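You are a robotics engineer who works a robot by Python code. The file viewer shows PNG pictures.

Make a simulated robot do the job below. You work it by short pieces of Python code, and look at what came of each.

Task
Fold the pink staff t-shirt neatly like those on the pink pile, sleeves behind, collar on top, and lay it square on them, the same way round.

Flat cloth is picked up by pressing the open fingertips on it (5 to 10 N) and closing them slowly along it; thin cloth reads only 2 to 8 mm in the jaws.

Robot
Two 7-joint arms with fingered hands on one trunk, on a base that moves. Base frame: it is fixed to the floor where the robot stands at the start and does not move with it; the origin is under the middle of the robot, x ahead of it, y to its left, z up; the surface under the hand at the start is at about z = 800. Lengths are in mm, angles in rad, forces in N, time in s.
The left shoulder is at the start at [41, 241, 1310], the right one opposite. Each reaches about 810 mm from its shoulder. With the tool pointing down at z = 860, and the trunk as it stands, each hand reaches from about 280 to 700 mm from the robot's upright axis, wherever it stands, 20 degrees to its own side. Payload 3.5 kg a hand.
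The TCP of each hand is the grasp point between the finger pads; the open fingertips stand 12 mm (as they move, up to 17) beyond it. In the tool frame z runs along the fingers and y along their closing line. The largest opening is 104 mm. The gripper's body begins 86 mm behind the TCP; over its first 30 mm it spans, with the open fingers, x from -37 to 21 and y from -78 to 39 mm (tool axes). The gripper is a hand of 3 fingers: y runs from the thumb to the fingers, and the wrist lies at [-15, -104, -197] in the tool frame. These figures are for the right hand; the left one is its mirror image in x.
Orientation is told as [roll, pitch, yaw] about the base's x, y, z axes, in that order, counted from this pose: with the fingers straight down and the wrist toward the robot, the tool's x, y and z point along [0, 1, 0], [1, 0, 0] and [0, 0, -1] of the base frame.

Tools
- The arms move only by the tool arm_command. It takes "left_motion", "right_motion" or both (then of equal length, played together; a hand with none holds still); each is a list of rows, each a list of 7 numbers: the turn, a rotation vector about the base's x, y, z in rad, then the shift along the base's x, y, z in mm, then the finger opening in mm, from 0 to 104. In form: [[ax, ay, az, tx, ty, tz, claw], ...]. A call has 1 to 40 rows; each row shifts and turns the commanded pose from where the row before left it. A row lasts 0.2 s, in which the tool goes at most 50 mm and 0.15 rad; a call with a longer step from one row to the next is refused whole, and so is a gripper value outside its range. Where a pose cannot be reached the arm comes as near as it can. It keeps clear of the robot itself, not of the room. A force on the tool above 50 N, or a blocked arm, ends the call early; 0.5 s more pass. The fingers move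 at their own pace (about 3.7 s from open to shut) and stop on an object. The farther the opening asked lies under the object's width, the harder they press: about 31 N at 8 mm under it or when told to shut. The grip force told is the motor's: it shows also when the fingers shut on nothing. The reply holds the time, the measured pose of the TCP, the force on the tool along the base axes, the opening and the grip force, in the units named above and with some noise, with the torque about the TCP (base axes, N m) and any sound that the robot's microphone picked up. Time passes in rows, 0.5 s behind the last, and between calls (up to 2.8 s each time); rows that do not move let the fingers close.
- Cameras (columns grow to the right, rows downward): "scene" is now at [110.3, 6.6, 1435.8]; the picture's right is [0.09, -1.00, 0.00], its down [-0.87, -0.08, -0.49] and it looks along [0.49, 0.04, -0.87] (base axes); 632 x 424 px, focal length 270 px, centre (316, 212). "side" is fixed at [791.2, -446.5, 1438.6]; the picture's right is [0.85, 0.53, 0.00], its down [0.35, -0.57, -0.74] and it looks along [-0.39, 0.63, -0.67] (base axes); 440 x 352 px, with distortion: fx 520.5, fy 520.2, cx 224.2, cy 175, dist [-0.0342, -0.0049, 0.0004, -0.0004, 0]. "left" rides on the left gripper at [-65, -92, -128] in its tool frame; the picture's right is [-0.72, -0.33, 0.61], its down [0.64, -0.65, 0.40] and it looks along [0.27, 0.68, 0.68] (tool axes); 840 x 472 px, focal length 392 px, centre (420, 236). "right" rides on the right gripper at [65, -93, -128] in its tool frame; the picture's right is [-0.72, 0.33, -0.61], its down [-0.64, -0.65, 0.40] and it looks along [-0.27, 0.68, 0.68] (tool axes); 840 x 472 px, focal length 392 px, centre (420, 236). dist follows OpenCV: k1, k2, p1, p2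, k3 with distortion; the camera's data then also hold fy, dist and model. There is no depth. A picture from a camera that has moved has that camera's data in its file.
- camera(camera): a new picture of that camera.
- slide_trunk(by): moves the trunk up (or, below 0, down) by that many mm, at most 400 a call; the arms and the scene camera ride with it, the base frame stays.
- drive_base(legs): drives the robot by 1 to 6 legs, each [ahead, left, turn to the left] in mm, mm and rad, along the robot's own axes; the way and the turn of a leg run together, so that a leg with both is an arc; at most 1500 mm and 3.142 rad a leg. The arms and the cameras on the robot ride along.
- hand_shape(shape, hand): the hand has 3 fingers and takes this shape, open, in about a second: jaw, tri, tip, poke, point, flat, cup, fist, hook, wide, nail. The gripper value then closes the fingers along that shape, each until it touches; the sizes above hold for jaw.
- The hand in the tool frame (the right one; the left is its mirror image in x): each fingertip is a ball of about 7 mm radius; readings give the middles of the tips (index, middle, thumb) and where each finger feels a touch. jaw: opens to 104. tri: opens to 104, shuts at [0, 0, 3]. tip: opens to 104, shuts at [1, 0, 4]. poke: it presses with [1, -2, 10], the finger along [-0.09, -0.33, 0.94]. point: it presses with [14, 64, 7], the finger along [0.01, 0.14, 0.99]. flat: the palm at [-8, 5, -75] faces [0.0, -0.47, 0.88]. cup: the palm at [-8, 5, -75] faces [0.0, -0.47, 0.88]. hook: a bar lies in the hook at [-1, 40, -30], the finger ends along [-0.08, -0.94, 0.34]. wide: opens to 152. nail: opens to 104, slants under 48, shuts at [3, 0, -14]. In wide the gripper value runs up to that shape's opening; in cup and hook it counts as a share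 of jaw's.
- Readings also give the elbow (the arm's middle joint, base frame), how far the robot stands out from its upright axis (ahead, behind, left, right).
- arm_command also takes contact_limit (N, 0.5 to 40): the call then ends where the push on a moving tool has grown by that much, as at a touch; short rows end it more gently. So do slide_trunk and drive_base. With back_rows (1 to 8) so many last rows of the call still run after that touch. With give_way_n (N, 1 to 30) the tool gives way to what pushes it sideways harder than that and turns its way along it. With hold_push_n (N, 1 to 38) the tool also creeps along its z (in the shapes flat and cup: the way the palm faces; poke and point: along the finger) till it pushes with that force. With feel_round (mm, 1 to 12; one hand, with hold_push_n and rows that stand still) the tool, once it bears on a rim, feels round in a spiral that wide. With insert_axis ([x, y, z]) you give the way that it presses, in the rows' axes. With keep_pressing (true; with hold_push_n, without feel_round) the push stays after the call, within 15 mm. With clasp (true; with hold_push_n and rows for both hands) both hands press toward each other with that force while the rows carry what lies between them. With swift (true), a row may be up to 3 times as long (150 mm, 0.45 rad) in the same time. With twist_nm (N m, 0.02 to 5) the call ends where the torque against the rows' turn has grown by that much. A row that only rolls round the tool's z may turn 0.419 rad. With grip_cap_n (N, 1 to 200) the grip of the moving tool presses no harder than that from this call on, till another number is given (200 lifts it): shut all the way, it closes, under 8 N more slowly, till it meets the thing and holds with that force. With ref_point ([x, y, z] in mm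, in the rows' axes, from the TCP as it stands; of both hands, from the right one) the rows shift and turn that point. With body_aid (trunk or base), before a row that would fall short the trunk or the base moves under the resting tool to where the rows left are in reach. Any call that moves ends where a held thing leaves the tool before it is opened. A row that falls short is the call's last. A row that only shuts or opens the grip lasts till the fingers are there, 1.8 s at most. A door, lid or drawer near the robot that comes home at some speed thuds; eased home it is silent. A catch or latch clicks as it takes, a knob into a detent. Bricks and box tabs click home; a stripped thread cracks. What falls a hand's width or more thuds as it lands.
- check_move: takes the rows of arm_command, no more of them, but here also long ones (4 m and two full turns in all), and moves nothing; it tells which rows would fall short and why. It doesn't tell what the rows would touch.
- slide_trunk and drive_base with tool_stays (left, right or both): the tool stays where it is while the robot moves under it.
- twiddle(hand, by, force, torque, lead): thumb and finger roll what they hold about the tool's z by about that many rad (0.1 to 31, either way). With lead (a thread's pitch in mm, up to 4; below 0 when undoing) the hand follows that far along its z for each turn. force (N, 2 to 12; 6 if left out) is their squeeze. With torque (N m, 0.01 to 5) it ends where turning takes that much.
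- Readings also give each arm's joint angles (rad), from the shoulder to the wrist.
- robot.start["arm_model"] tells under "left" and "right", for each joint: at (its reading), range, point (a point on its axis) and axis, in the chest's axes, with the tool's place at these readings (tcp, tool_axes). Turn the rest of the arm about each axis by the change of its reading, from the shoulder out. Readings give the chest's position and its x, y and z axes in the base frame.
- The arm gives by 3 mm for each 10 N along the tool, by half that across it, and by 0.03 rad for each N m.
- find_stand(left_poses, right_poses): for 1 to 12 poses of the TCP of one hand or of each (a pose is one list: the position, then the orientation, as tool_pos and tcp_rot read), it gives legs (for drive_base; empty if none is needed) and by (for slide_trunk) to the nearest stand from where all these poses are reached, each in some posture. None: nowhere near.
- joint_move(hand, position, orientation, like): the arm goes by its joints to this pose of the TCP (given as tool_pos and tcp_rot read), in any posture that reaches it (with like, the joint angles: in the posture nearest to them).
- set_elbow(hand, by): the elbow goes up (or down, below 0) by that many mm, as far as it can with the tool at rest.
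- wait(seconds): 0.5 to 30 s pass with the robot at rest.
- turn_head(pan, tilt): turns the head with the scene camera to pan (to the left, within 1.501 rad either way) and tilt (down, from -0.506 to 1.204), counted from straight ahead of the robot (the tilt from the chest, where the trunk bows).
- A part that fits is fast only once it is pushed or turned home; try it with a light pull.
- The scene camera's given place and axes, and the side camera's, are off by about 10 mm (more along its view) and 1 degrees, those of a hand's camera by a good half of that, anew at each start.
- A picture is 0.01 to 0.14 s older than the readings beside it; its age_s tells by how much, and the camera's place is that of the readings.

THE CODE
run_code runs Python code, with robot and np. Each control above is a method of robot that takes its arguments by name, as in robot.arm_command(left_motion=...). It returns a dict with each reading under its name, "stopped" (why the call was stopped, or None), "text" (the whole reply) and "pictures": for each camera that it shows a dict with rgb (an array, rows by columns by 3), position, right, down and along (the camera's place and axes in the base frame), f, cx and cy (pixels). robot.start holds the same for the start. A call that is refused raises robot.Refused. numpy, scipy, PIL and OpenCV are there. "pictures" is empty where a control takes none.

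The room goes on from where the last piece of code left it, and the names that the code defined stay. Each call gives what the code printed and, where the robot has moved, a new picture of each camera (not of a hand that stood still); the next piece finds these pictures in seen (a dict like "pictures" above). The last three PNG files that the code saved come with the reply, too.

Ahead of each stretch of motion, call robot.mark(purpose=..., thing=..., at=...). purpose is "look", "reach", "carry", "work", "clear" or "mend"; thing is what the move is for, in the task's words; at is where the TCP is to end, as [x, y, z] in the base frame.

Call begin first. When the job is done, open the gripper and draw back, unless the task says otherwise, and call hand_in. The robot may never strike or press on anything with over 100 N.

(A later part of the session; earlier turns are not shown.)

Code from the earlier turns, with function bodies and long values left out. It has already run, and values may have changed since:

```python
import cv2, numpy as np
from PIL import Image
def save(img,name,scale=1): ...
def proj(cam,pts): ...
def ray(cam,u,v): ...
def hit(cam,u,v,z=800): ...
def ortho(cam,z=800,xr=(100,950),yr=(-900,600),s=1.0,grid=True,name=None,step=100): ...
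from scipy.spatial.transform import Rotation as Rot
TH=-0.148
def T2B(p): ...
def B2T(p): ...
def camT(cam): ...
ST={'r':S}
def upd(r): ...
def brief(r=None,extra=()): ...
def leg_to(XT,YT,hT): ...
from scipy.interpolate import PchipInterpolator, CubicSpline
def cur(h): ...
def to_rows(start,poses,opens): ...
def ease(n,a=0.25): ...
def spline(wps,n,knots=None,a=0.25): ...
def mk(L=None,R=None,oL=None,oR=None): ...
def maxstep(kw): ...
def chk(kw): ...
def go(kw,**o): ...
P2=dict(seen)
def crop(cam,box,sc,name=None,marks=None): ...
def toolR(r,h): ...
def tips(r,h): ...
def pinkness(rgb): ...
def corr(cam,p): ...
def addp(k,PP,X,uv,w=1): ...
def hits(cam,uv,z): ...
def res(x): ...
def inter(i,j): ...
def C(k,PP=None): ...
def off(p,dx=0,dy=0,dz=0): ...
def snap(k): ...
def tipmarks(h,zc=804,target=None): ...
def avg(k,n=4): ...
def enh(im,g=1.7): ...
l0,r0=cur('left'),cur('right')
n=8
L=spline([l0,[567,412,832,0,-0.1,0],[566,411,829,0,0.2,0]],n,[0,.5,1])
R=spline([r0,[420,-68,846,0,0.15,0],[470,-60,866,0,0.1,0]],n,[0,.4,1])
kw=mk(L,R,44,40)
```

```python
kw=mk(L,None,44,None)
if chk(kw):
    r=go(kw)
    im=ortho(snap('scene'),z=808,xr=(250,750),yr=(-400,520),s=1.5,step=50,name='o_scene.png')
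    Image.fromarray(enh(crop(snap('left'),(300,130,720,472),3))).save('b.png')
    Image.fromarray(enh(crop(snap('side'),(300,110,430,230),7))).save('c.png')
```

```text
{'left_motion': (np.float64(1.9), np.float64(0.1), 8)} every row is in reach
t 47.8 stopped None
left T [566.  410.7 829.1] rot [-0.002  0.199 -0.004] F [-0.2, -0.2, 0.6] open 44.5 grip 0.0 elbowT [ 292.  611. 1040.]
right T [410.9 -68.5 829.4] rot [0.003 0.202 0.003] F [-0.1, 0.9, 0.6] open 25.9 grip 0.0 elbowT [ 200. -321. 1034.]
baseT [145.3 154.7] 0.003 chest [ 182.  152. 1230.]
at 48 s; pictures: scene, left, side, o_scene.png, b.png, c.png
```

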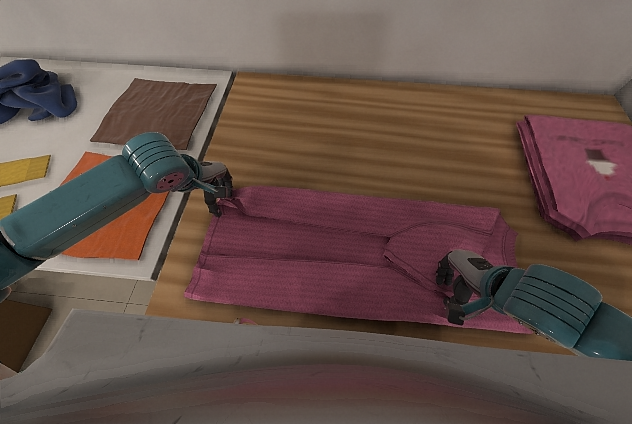

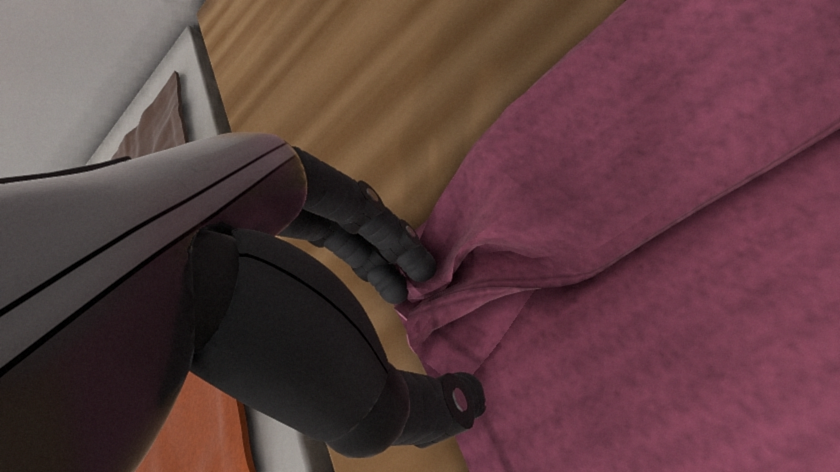

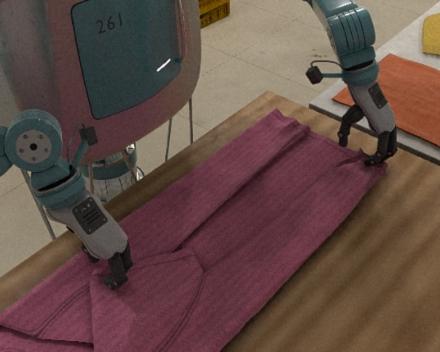

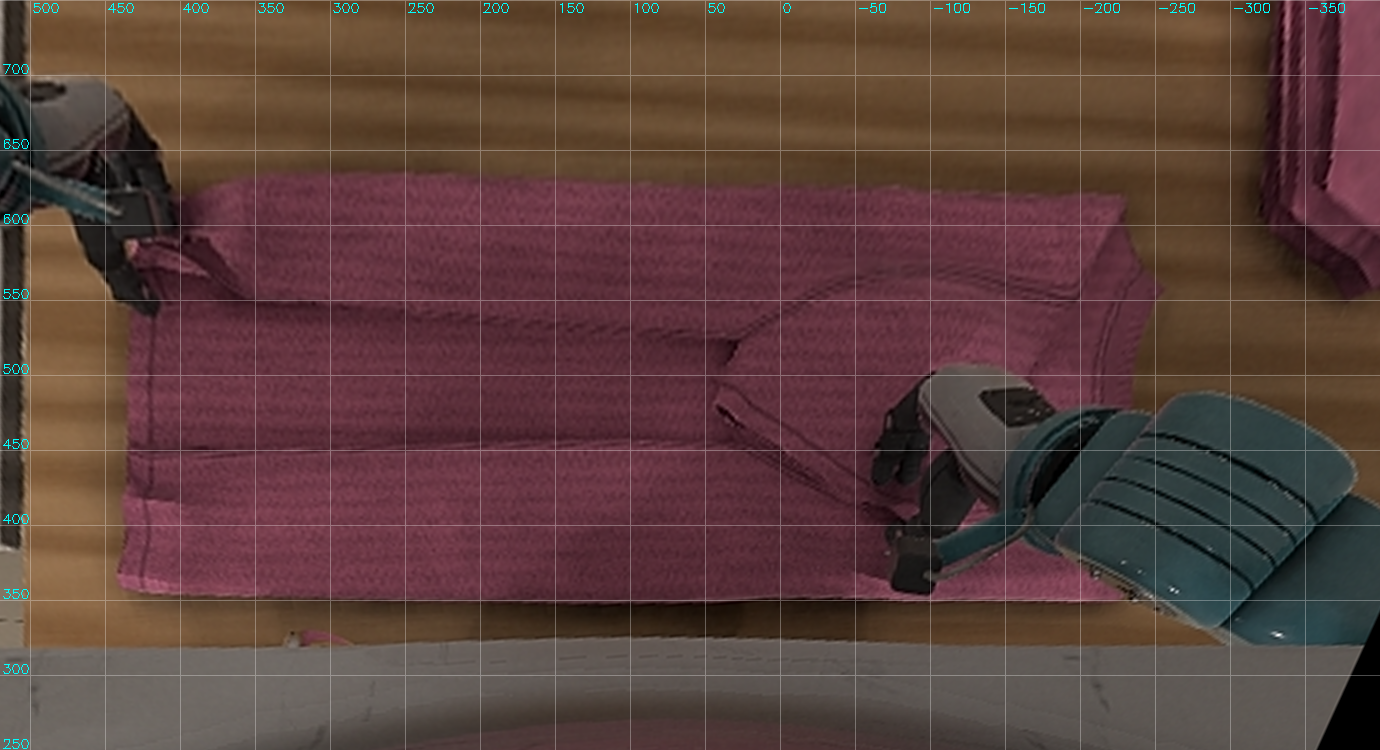

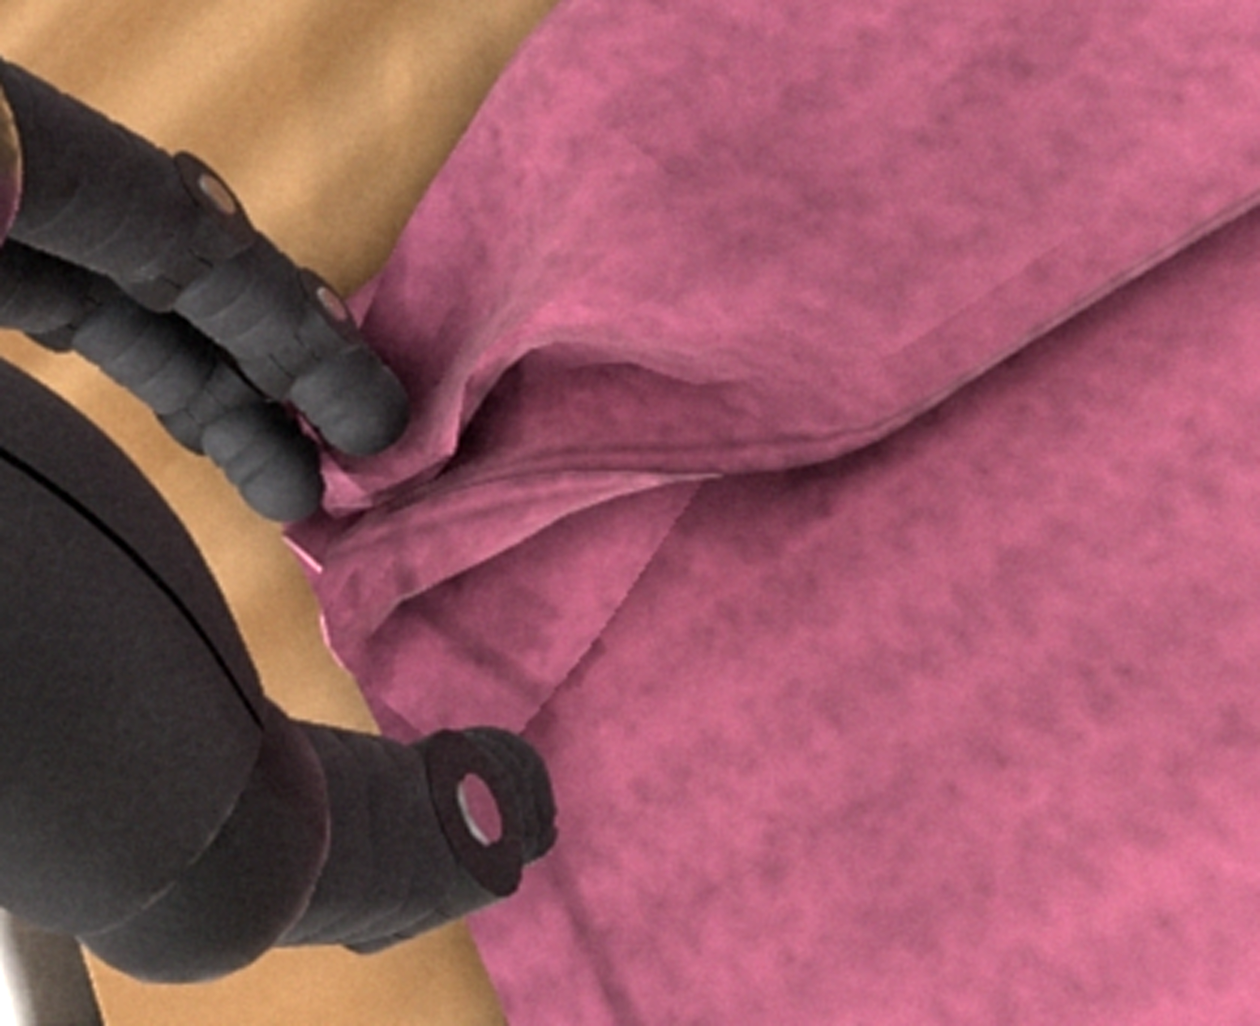

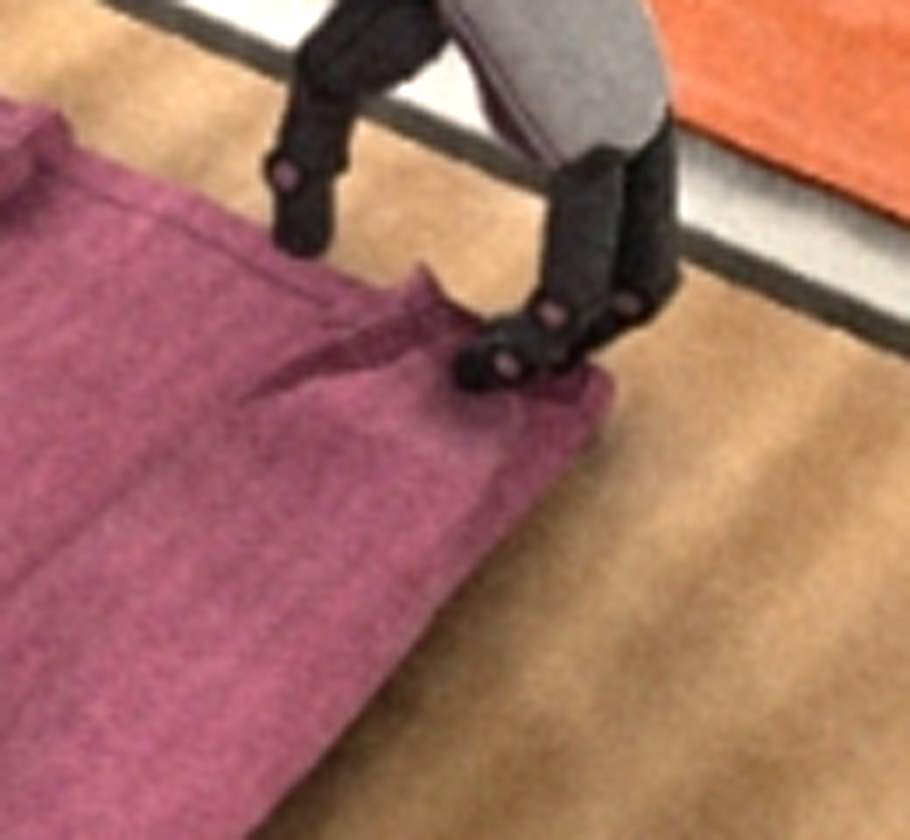

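```python
l0=cur('left')
L=spline([l0,[530,411,828,0,0.2,0],[495,411,829,0,0.2,0],[478,411,852,0,0.1,0]],9,[0,.35,.7,1])
kw=mk(L,None,44,None)
if chk(kw):
    r=go(kw)
    im=ortho(snap('scene'),z=808,xr=(250,750),yr=(-400,520),s=1.5,step=50,name='o_scene.png')
    Image.fromarray(enh(crop(snap('left'),(300,130,720,472),3))).save('b.png')
    Image.fromarray(enh(crop(snap('side'),(260,90,430,230),6))).save('c.png')
```

```text
{'left_motion': (np.float64(15.8), np.float64(0.045), 9)} every row is in reach
t 50.0 stopped None
left T [478.2 411.5 851.8] rot [-0.002  0.098  0.007] F [-0.1, 0.0, -0.5] open 44.5 grip 0.1 elbowT [ 232.  654. 1079.]
right T [410.8 -68.5 829.4] rot [0.003 0.202 0.003] F [-0.1, 0.8, 0.7] open 25.9 grip 0.1 elbowT [ 200. -321. 1034.]
baseT [145.3 154.7] 0.003 chest [ 182.  152. 1230.]
at 50 s; pictures: scene, left, side, o_scene.png, b.png, c.png
```

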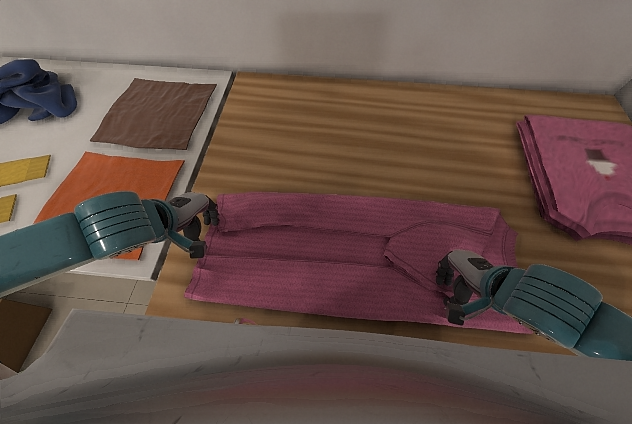

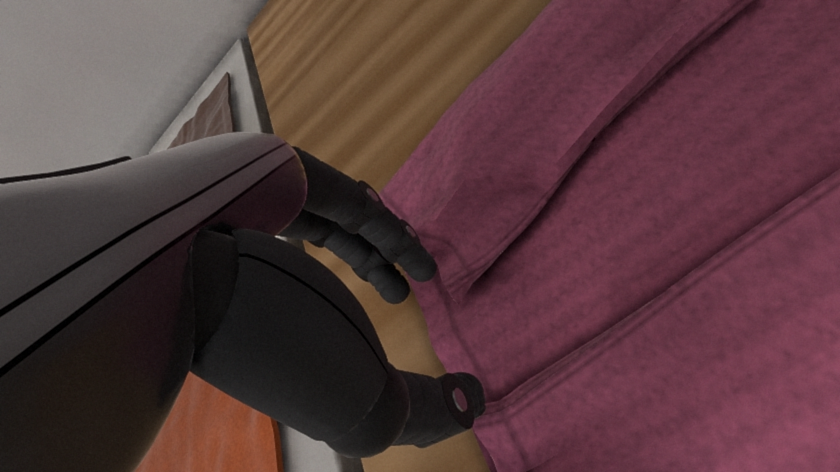

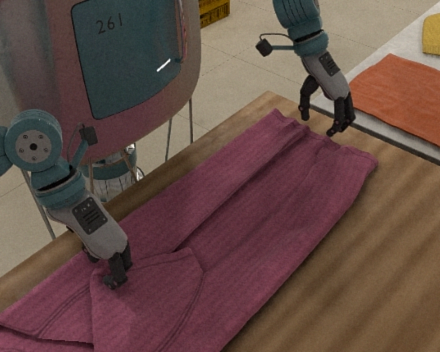

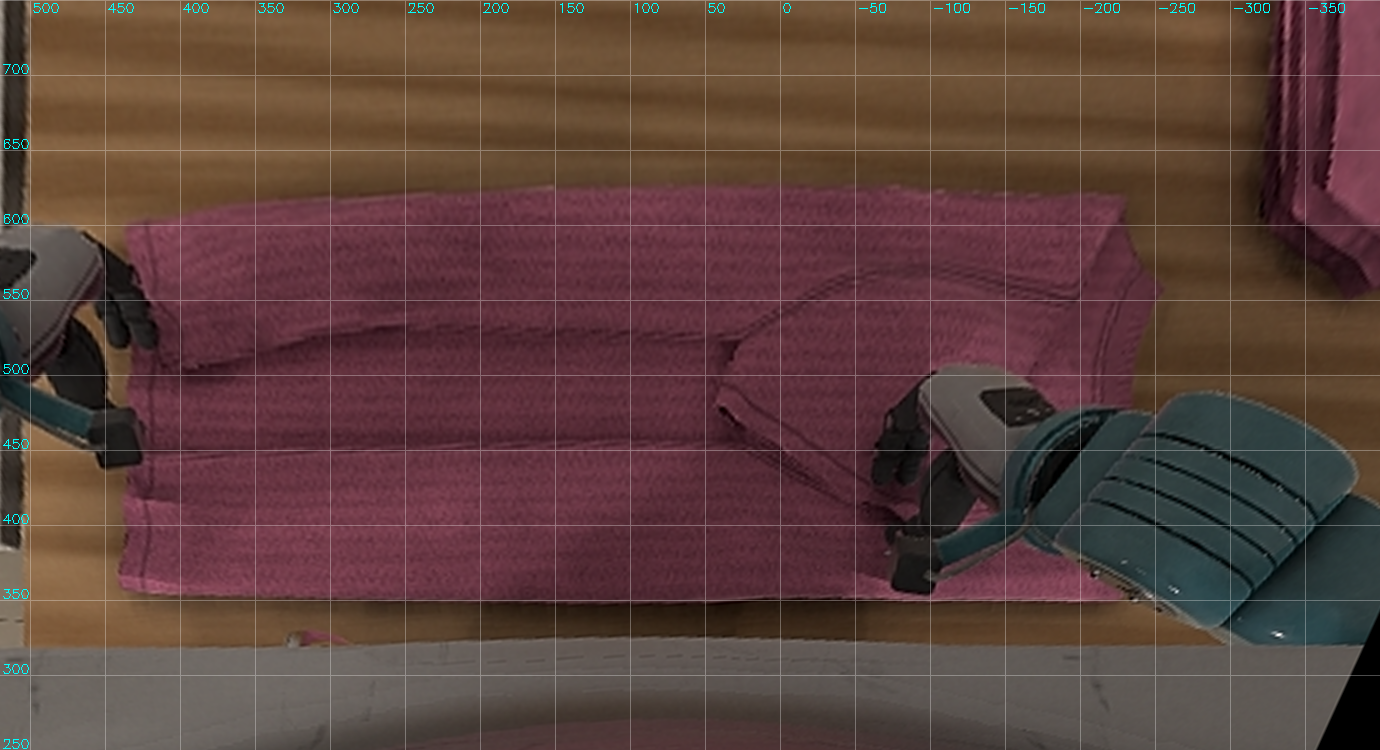

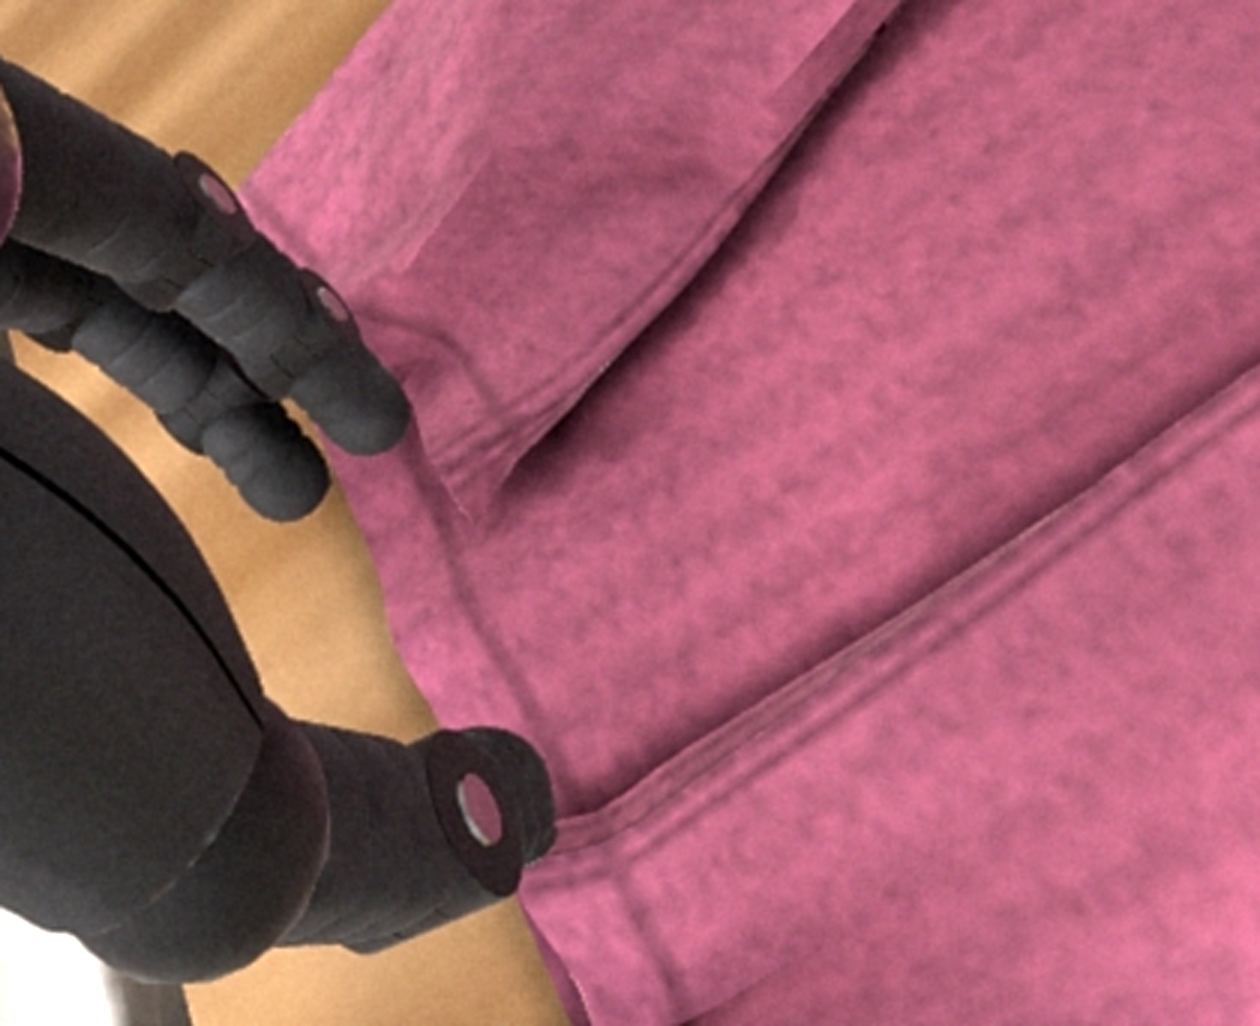

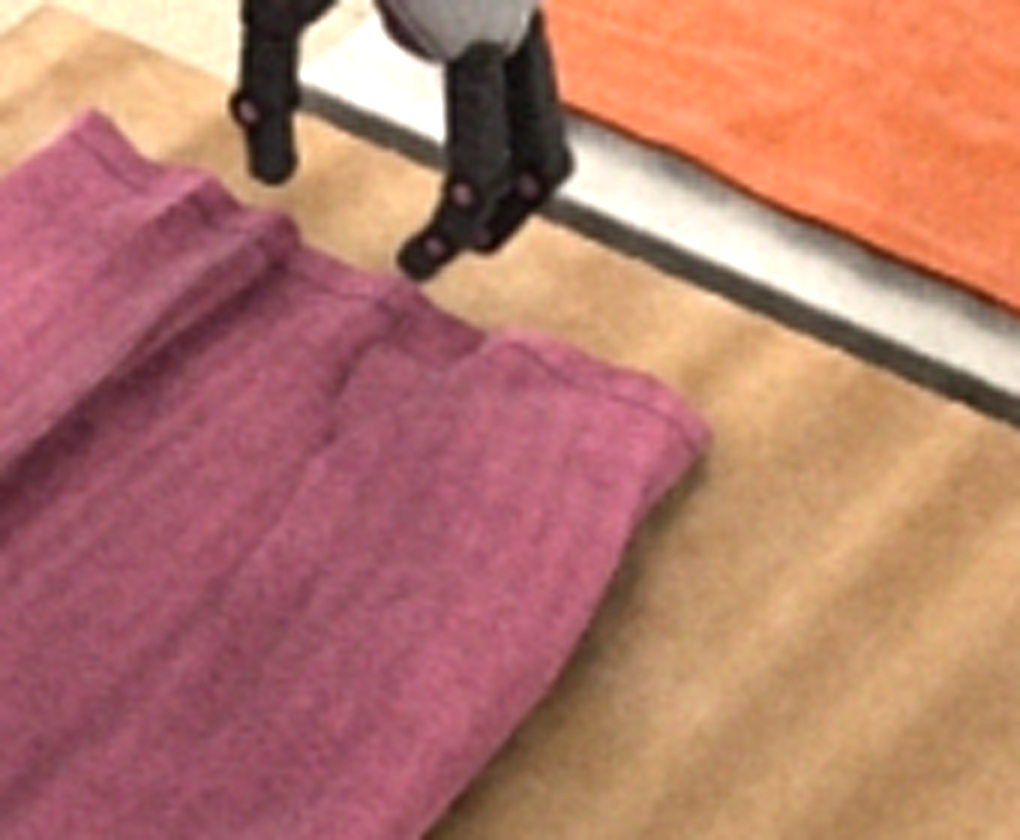

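```python
P9=dict(seen)
def baseT():
    x,y,hd=ST['r']['robot x, y, heading']; p=B2T([x,y,0]); return np.array([p[0],p[1],hd-TH])
def emul(q,b,dz=0):
    # pose q (table frame) seen from stand b with trunk dz -> same relative pose from the present stand
    b0=baseT(); Rr=Rot.from_euler('z',b0[2]-b[2])
    p=Rr.apply([q[0]-b[0],q[1]-b[1],0])+[b0[0],b0[1],q[2]-dz]
    return np.r_[p,(Rr*Rot.from_euler('xyz',q[3:6])).as_euler('xyz')]
def test(seq):
    L=[emul(l,b,dz) for l,r_,b,dz in seq]; R=[emul(r_,b,dz) for l,r_,b,dz in seq]
    t=robot.check_move(**mk(L,R,50,50))['text']; return ' | '.join(l for l in t.split('\n') if 'fingertips at' not in l)
Y=-np.pi/2
for b1 in ((100,120,-0.9),(110,160,-0.9),(100,160,-0.7),(90,100,-1.1),(120,200,-1.0),(60,100,-0.6)):
    for dz in (80,):
        b0=baseT()
        l0,r0=cur('left'),cur('right')
        seq=[(l0,off(r0,60,0,10),b0,0),([598,-190,870,0,0,Y],[372,-190,870,0,0,Y],b1,dz),([598,-190,812,0,0,Y],[372,-190,812,0,0,Y],b1,dz),
             ([598,-190,1000,0,-0.2,Y],[372,-190,1000,0,-0.2,Y],b1,dz)]
        print(b1,dz,test(seq))
```

```text
(100, 120, -0.9) 80 every row is in reach
(110, 160, -0.9) 80 every row is in reach
(100, 160, -0.7) 80 left hand would fall short: row 3 (row 3: the arm is stretched; short by 4.0 mm and 0.0 rad; another posture of the arm reaches the last pose; with body_aid the robot looks for a place from which the rows are in reach)
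(90, 100, -1.1) 80 right hand would fall short: row 3 (row 3: the arm would meet the robot's body; short by 19.0 mm and 0.0 rad; no clear posture reaches the last pose from here; it does with the base 0.0 mm ahead and 100.0 to the left; it does with the tool turned by [0.157, 0.209, 0.0] rad about the base axes; with body_aid the robot looks for a place from which the rows are in reach)
(120, 200, -1.0) 80 every row is in reach
(60, 100, -0.6) 80 left hand would fall short: row 3 (row 3: the arm is stretched; short by 17.0 mm and 0.0 rad; another posture of the arm reaches the last pose; with body_aid the robot looks for a place from which the rows are in reach)
at 50 s; pictures: scene, side
```

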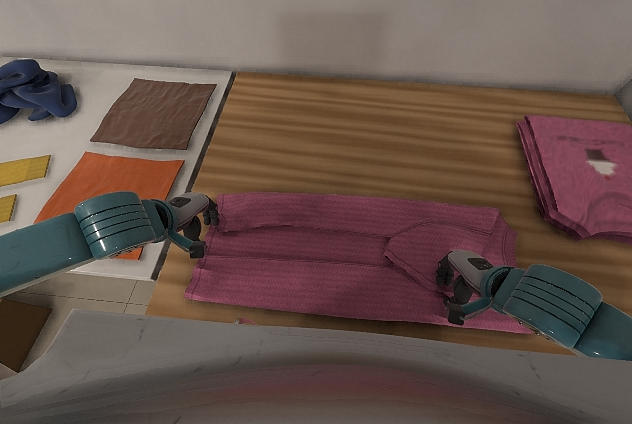

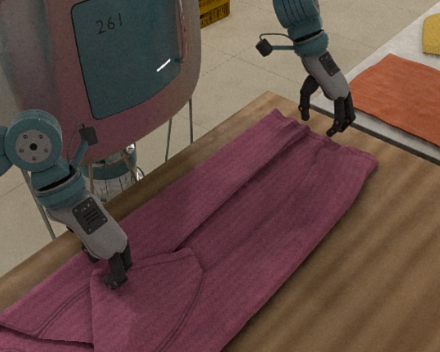

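```python
PY=-0.05
def pair(X,z,pitch,yaw=PY,hw=113,dy=0,Yc=None):
    if Yc is None: Yc=-466+(X-713)*np.tan(PY)+dy
    s,c=np.sin(yaw),np.cos(yaw)
    return [X-s*hw,Yc+c*hw,z,0,pitch,yaw],[X+s*hw,Yc-c*hw,z,0,pitch,yaw]
b1=(110,130,-0.9)
def full(b2,dzt,dzm,dzb,pt=-0.9,pb=-0.6):
    b0=baseT(); l0,r0=cur('left'),cur('right')
    seq=[(l0,off(r0,60,0,10),b0,0),([598,-190,870,0,0,Y],[372,-190,870,0,0,Y],b1,80),([598,-190,812,0,0,Y],[372,-190,812,0,0,Y],b1,80),
         (*pair(485,1000,-0.2,Y,Yc=-190),b1,80),(*pair(485,1200,-0.6,Y+0.2,Yc=-210),b1,80),(*pair(500,1520,pt,Y+0.6,Yc=-240),b1,dzt),
         (*pair(590,1520,pt),b2,dzt),(*pair(600,1480,pt),b2,dzt),(*pair(700,1390,pt),b2,dzm),(*pair(810,1250,pt),b2,dzm),(*pair(760,1100,pt),b2,dzm),(*pair(680,980,pb-0.1),b2,dzb),(*pair(590,880,pb),b2,dzb),(*pair(580,878,0.1),b2,dzb),(*pair(480,878,0.1),b2,dzb)]
    return test(seq)
for b2 in ((140,-120,-0.4),(140,-160,-0.35),(150,-80,-0.55),(150,-130,-0.55)):
    for dd in ((80,80,80),(0,0,0),(180,80,0)):
        print(b2,dd,full(b2,*dd)[:700]); print()
```

```text
(140, -120, -0.4) (80, 80, 80) every row is in reach

(140, -120, -0.4) (0, 0, 0) every row is in reach

(140, -120, -0.4) (180, 80, 0) every row is in reach

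(140, -160, -0.35) (80, 80, 80) every row is in reach

(140, -160, -0.35) (0, 0, 0) every row is in reach

(140, -160, -0.35) (180, 80, 0) every row is in reach

(150, -80, -0.55) (80, 80, 80) every row is in reach

(150, -80, -0.55) (0, 0, 0) right hand would fall short: row 14, 15 (row 14: joint 3, 5 at its end (1 is at the shoulder); short by 4.0 mm and 0.262 rad; another posture of the arm reaches the last pose; with body_aid the robot looks for a place from which the rows are in reach)

(150, -80, -0.55) (180, 80, 0) every row is in reach

(150, -130, -0.55) (80, 80, 80) every row is in reach

(150, -130, -0.55) (0, 0, 0) every row is in reach

(150, -130, -0.55) (180, 80, 0) every row is in reach
at 50 s; pictures: scene, side
```

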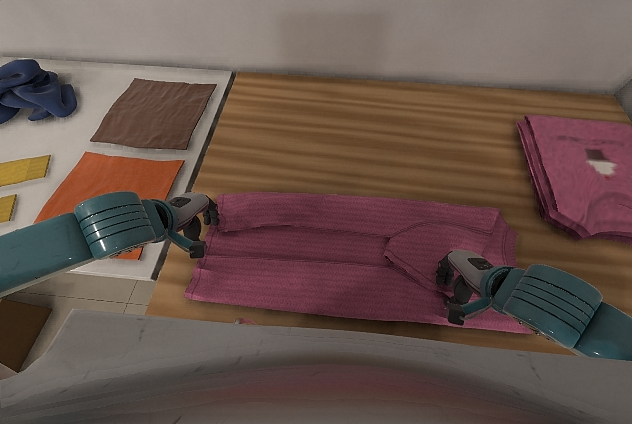

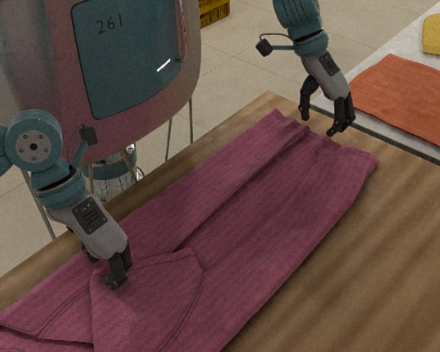

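```python
c=C('scene',P2)
for nm,uv in (('left foot',(263,289)),('right foot',(483,311)),('right foot2',(487,290))): print(nm,np.round(hit(c,*uv,z=0)))
robot.mark(purpose='reach',thing='pink staff t-shirt',at=list(T2B([372,-195,812])))
r=upd(robot.slide_trunk(by=80)); brief()
if r['stopped'] is None:
    r=upd(robot.drive_base(legs=[leg_to(105,130,-0.9)])); brief()
    r=upd(robot.turn_head(pan=0.1,tilt=0.72)); 
    ortho(snap('scene'),z=808,xr=(250,950),yr=(-700,520),s=1.2,step=50,name='o_scene.png')
```

```text
left foot [343. 479.   0.]
right foot [ 337. -650.    0.]
right foot2 [ 446. -693.    0.]
t 51.9 stopped None
left T [478.3 411.7 931. ] rot [-0.002  0.1    0.005] F [-0.1, -0.1, -0.4] open 44.5 grip 0.2 elbowT [ 201.  628. 1120.]
right T [410.3 -67.9 909.3] rot [0.005 0.204 0.003] F [0.2, 0.7, 0.3] open 25.9 grip 0.1 elbowT [ 138. -259. 1063.]
baseT [145.3 154.7] 0.003 chest [ 164.  152. 1311.]
t 54.8 stopped None
left T [513.5  22.7 931.9] rot [-0.002  0.099 -0.901] F [-0.1, -0.1, -0.3] open 44.5 grip 0.1 elbowT [ 513.  375. 1121.]
right T [  93.9 -219.3  910.1] rot [ 0.003  0.202 -0.904] F [0.3, 0.7, 0.6] open 25.9 grip 0.1 elbowT [-224. -122. 1063.]
baseT [100.2 123.5] -0.903 chest [ 115.  110. 1311.]
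at 56 s; pictures: scene, right, left, side, o_scene.png
```

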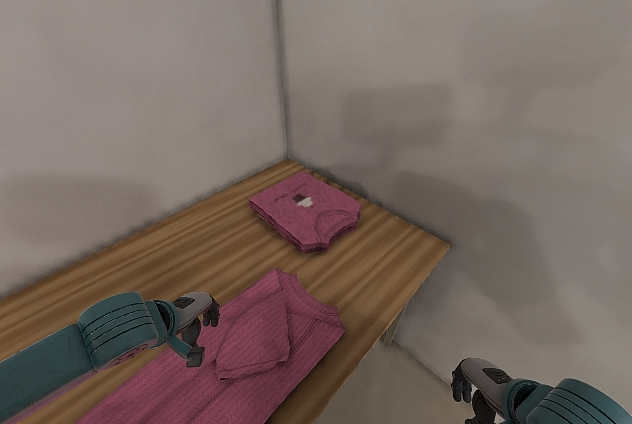

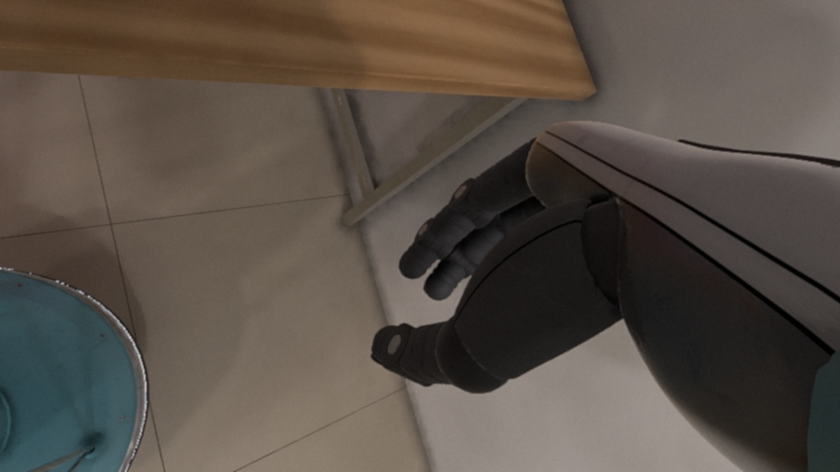

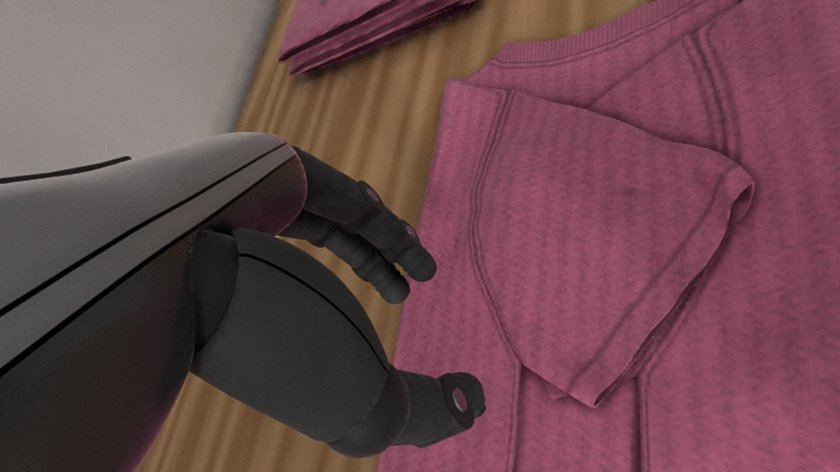

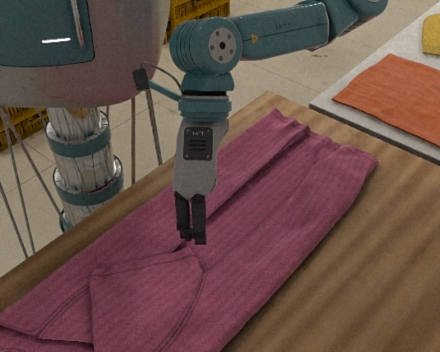

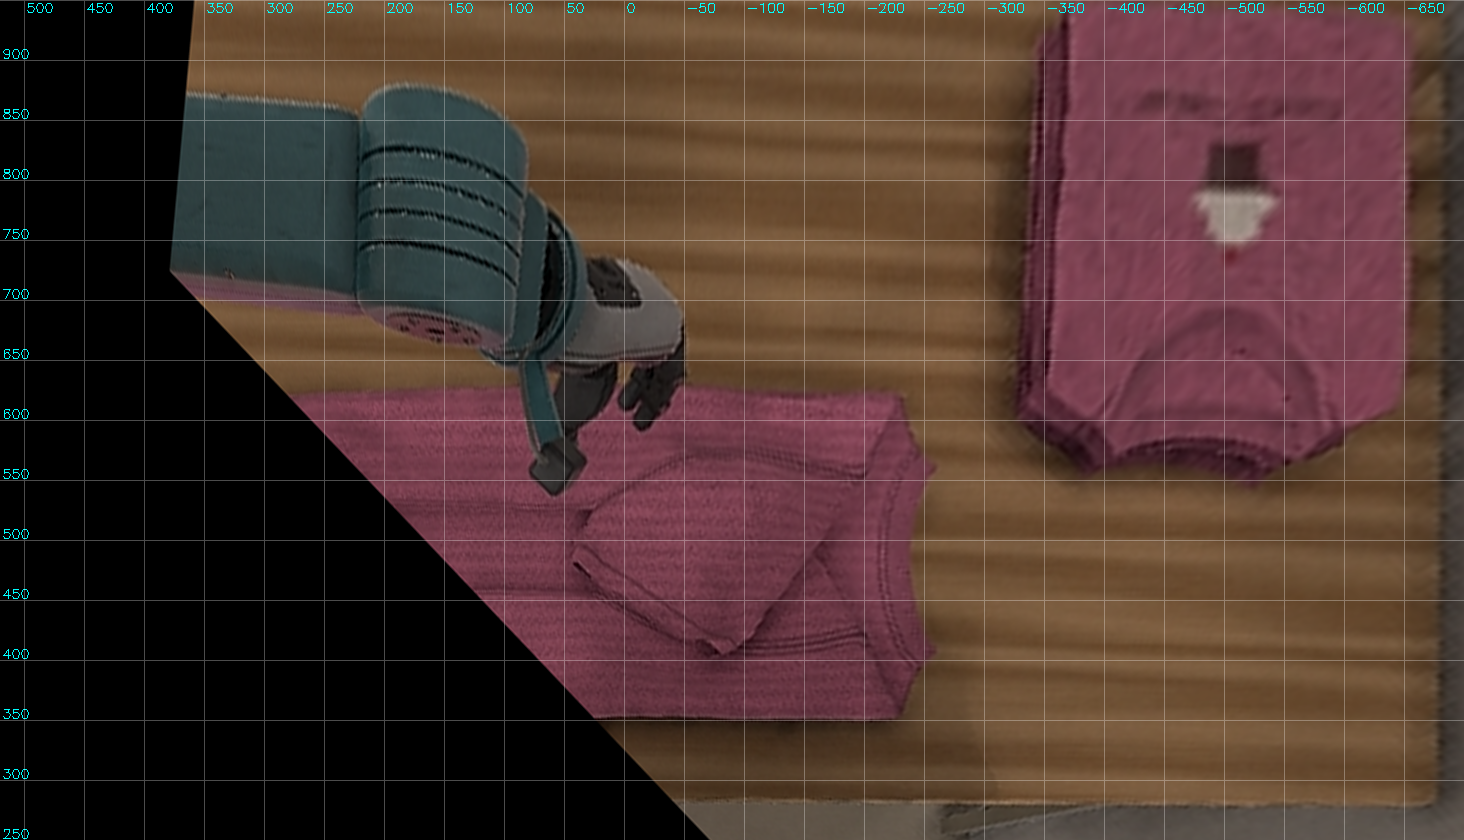

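```python
P10=dict(seen)
l0,r0=cur('left'),cur('right')
n=11
L=spline([l0,[580,-130,900,0,0,-1.4],[600,-185,846,0,0,Y]],n,[0,.65,1]); R=spline([r0,[290,-195,900,0,0.05,-1.4],[373,-185,846,0,0,Y]],n,[0,.65,1])
kw=mk(L,R,60,60)
if chk(kw):
    r=go(kw)
    Image.fromarray(np.hstack([tipmarks('left',806),tipmarks('right',806)])).save('tips.png')
```

```text
{'left_motion': (np.float64(32.7), np.float64(0.1), 11), 'right_motion': (np.float64(37.6), np.float64(0.101), 11)} every row is in reach
t 60.4 stopped None
left T [ 599.8 -185.4  845.7] rot [ 0.002  0.002 -1.576] F [-0.1, 0.3, 0.5] open 58.1 grip 0.1 elbowT [ 527.  178. 1102.]
right T [ 373.  -185.1  846. ] rot [ 0.     0.003 -1.569] F [0.0, -0.1, 0.0] open 59.0 grip 0.0 elbowT [ 108. -194. 1101.]
baseT [100.2 123.5] -0.903 chest [ 115.  110. 1311.]
at 60 s; pictures: scene, right, left, side, tips.png
```

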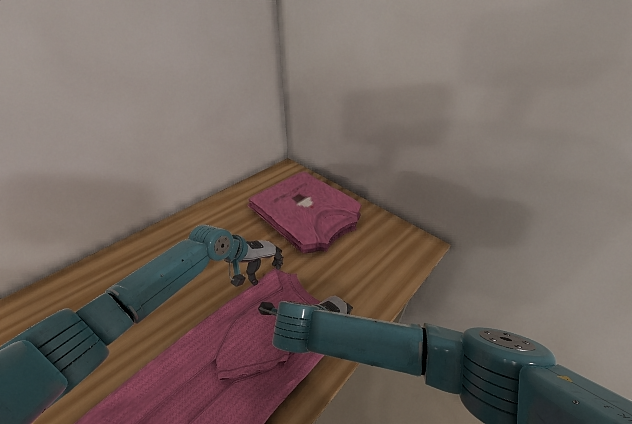

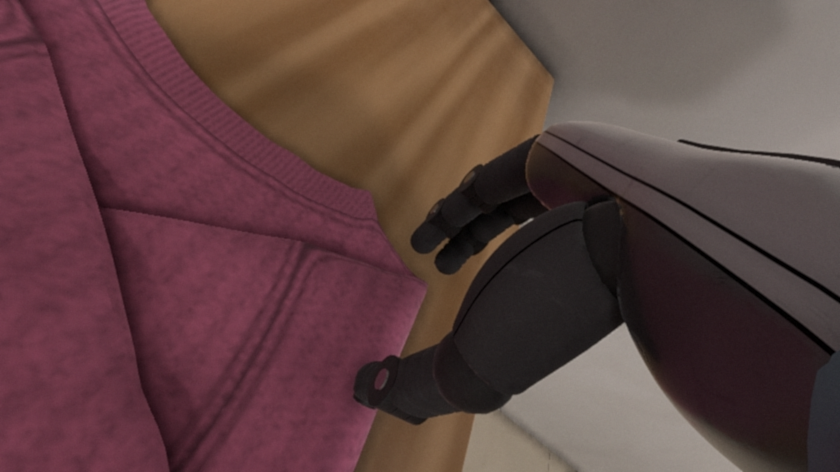

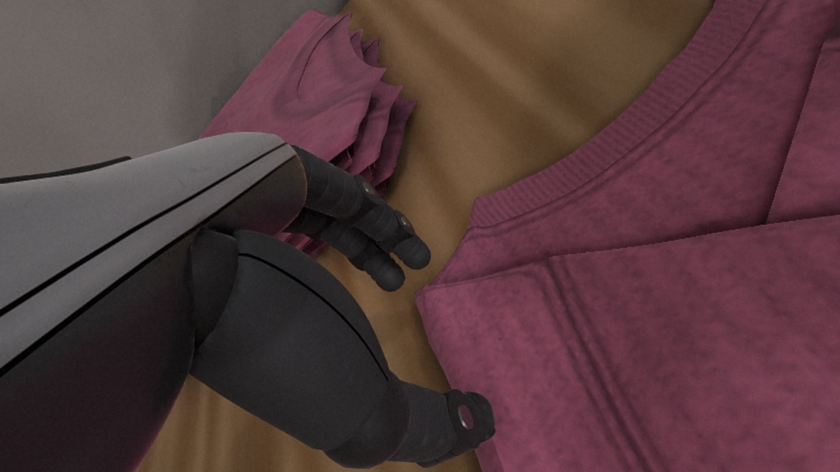

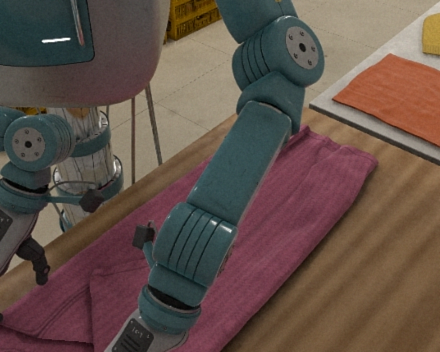

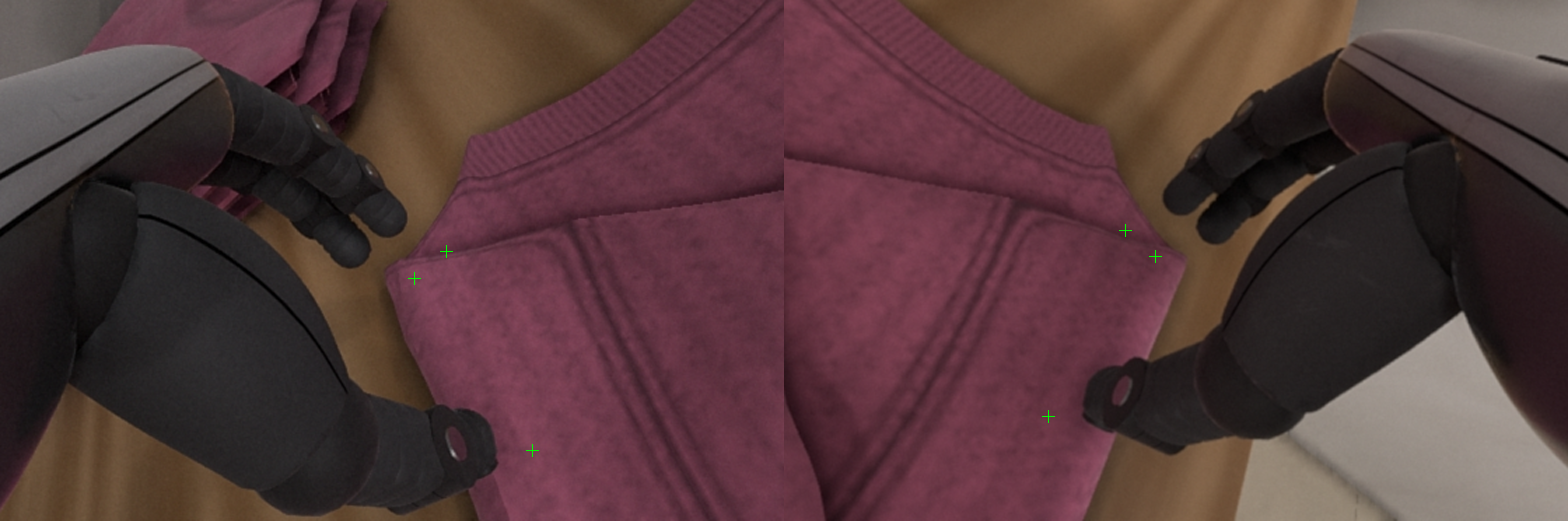

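```python
P11=dict(seen)
kw=mk(spline([cur('left'),[597,-182,821,0,0,Y]],3),spline([cur('right'),[376,-181,821,0,0,Y]],3),60,60)
go(kw)
rows=[[0,0,0,0,0,0,60]]*4+[[0,0,0,0,0,0,o] for o in (55,50,45,40,35,30,25,20,15,10,5,0,0)]
r=go(dict(left_motion=rows,right_motion=rows),hold_push_n=8,grip_cap_n=200)
print(r['left_fingertips'],r['right_fingertips'])
```

```text
t 61.3 stopped None
left T [ 597.1 -181.   821. ] rot [ 0.002  0.    -1.566] F [-0.1, -0.3, 0.5] open 58.1 grip 0.0 elbowT [ 519.  176. 1095.]
right T [ 375.6 -181.   820.6] rot [ 0.002  0.004 -1.568] F [0.7, 0.6, 0.5] open 59.0 grip 0.2 elbowT [ 111. -180. 1095.]
baseT [100.2 123.5] -0.903 chest [ 115.  110. 1311.]
t 68.1 stopped None
left T [ 597.5 -183.   813.4] rot [ 0.002 -0.007 -1.566] F [-0.5, 0.9, 8.7] open 8.9 grip 31.1 elbowT [ 515.  171. 1093.]
right T [ 376.9 -180.8  813.8] rot [ 0.005 -0.007 -1.575] F [1.5, 0.2, 8.1] open 8.9 grip 30.4 elbowT [ 113. -173. 1093.]
baseT [100.2 123.5] -0.903 chest [ 114.  111. 1311.]
[[-7.1, 11.0, 4.0], [11.5, 10.7, 2.2], [-2.1, -6.2, 1.1]] [[6.5, 9.6, 3.9], [-11.0, 12.8, 3.1], [1.7, -4.7, 0.2]]
at 68 s; pictures: scene, right, left, side
```

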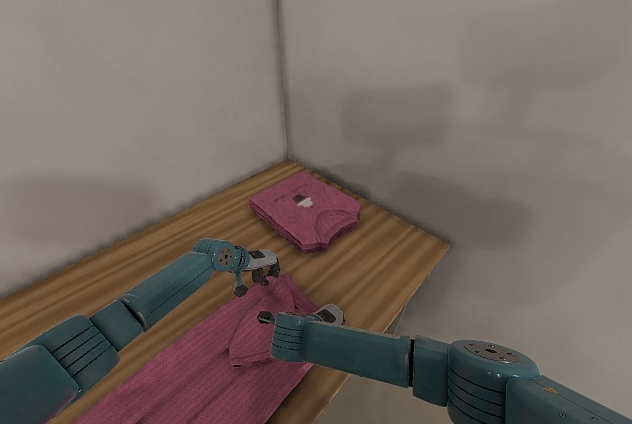

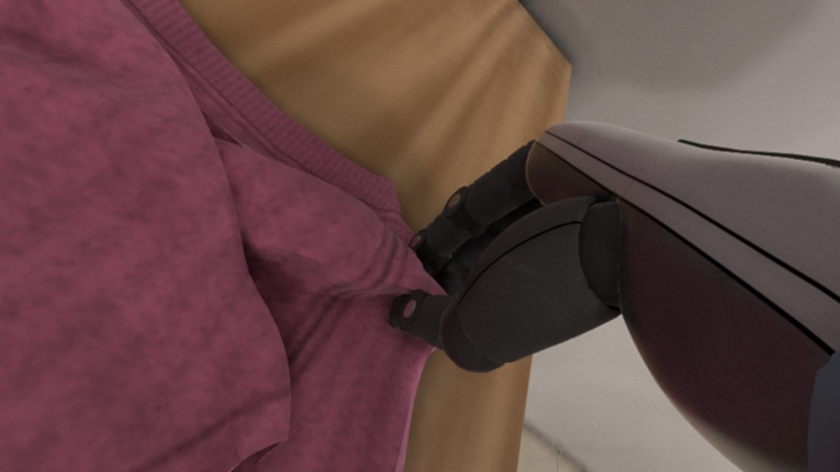

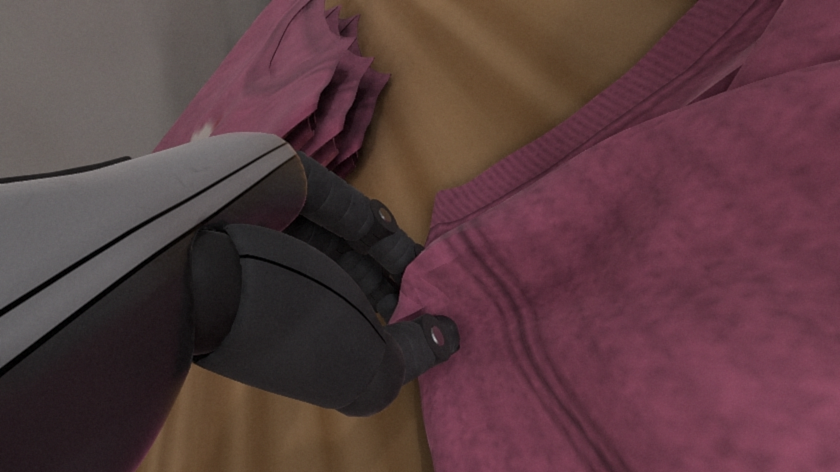

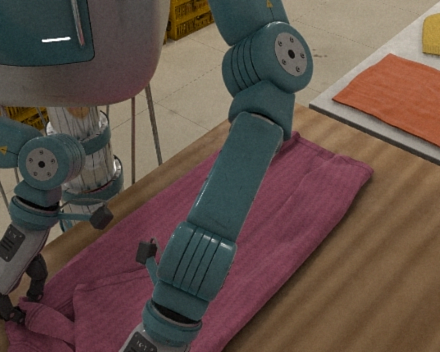

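```python
HW=111
def curpair():
    l,r_=cur('left'),cur('right'); c=(l[:3]+r_[:3])/2; d=l[:2]-r_[:2]
    return np.array([c[0],c[1],c[2],(l[4]+r_[4])/2,np.arctan2(d[1],d[0])-np.pi/2,np.linalg.norm(d)/2])
def pairpath(wps,n,kn=None,a=0.25):
    W=np.vstack([curpair()]+[np.array(w,float) for w in wps])
    if kn is None: kn=np.r_[0,np.cumsum(np.linalg.norm(np.diff(W[:,:3],axis=0),axis=1)+150*np.abs(np.diff(W[:,3:5],axis=0)).sum(1)+1e-3)]
    kn=np.array(kn,float)/kn[-1]
    Q=PchipInterpolator(kn,W,axis=0)(ease(n,a))
    LR=[pair(q[0],q[2],q[3],q[4],q[5],Yc=q[1]) for q in Q]
    return [x[0] for x in LR],[x[1] for x in LR]
print(curpair())
L,R=pairpath([[486,-186,870,0,Y,HW],[490,-190,1000,-0.15,Y,HW],[495,-195,1150,-0.45,Y,HW]],13)
kw=mk(L,R,0,0)
if chk(kw):
    robot.mark(purpose='work',thing='pink staff t-shirt',at=list(T2B(R[-1][:3])))
    r=go(kw)
```

```text
[ 4.87198511e+02 -1.81896057e+02  8.13600000e+02 -7.00000000e-03
 -1.58071765e+00  1.10322822e+02]
{'left_motion': (np.float64(36.7), np.float64(0.066), 13), 'right_motion': (np.float64(36.7), np.float64(0.066), 13)} every row is in reach
t 71.3 stopped None
left T [ 605.6 -192.8 1144.9] rot [-0.003 -0.449 -1.57 ] F [-0.9, 0.3, -2.0] open 4.6 grip 31.4 elbowT [ 579.  237. 1160.]
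right T [ 382.8 -195.  1145.9] rot [-0.007 -0.447 -1.57 ] F [0.5, -0.2, -0.3] open 3.9 grip 31.2 elbowT [ 191. -199. 1394.]
baseT [100.2 123.5] -0.903 chest [ 115.  110. 1311.]
at 71 s; pictures: scene, right, left, side
```

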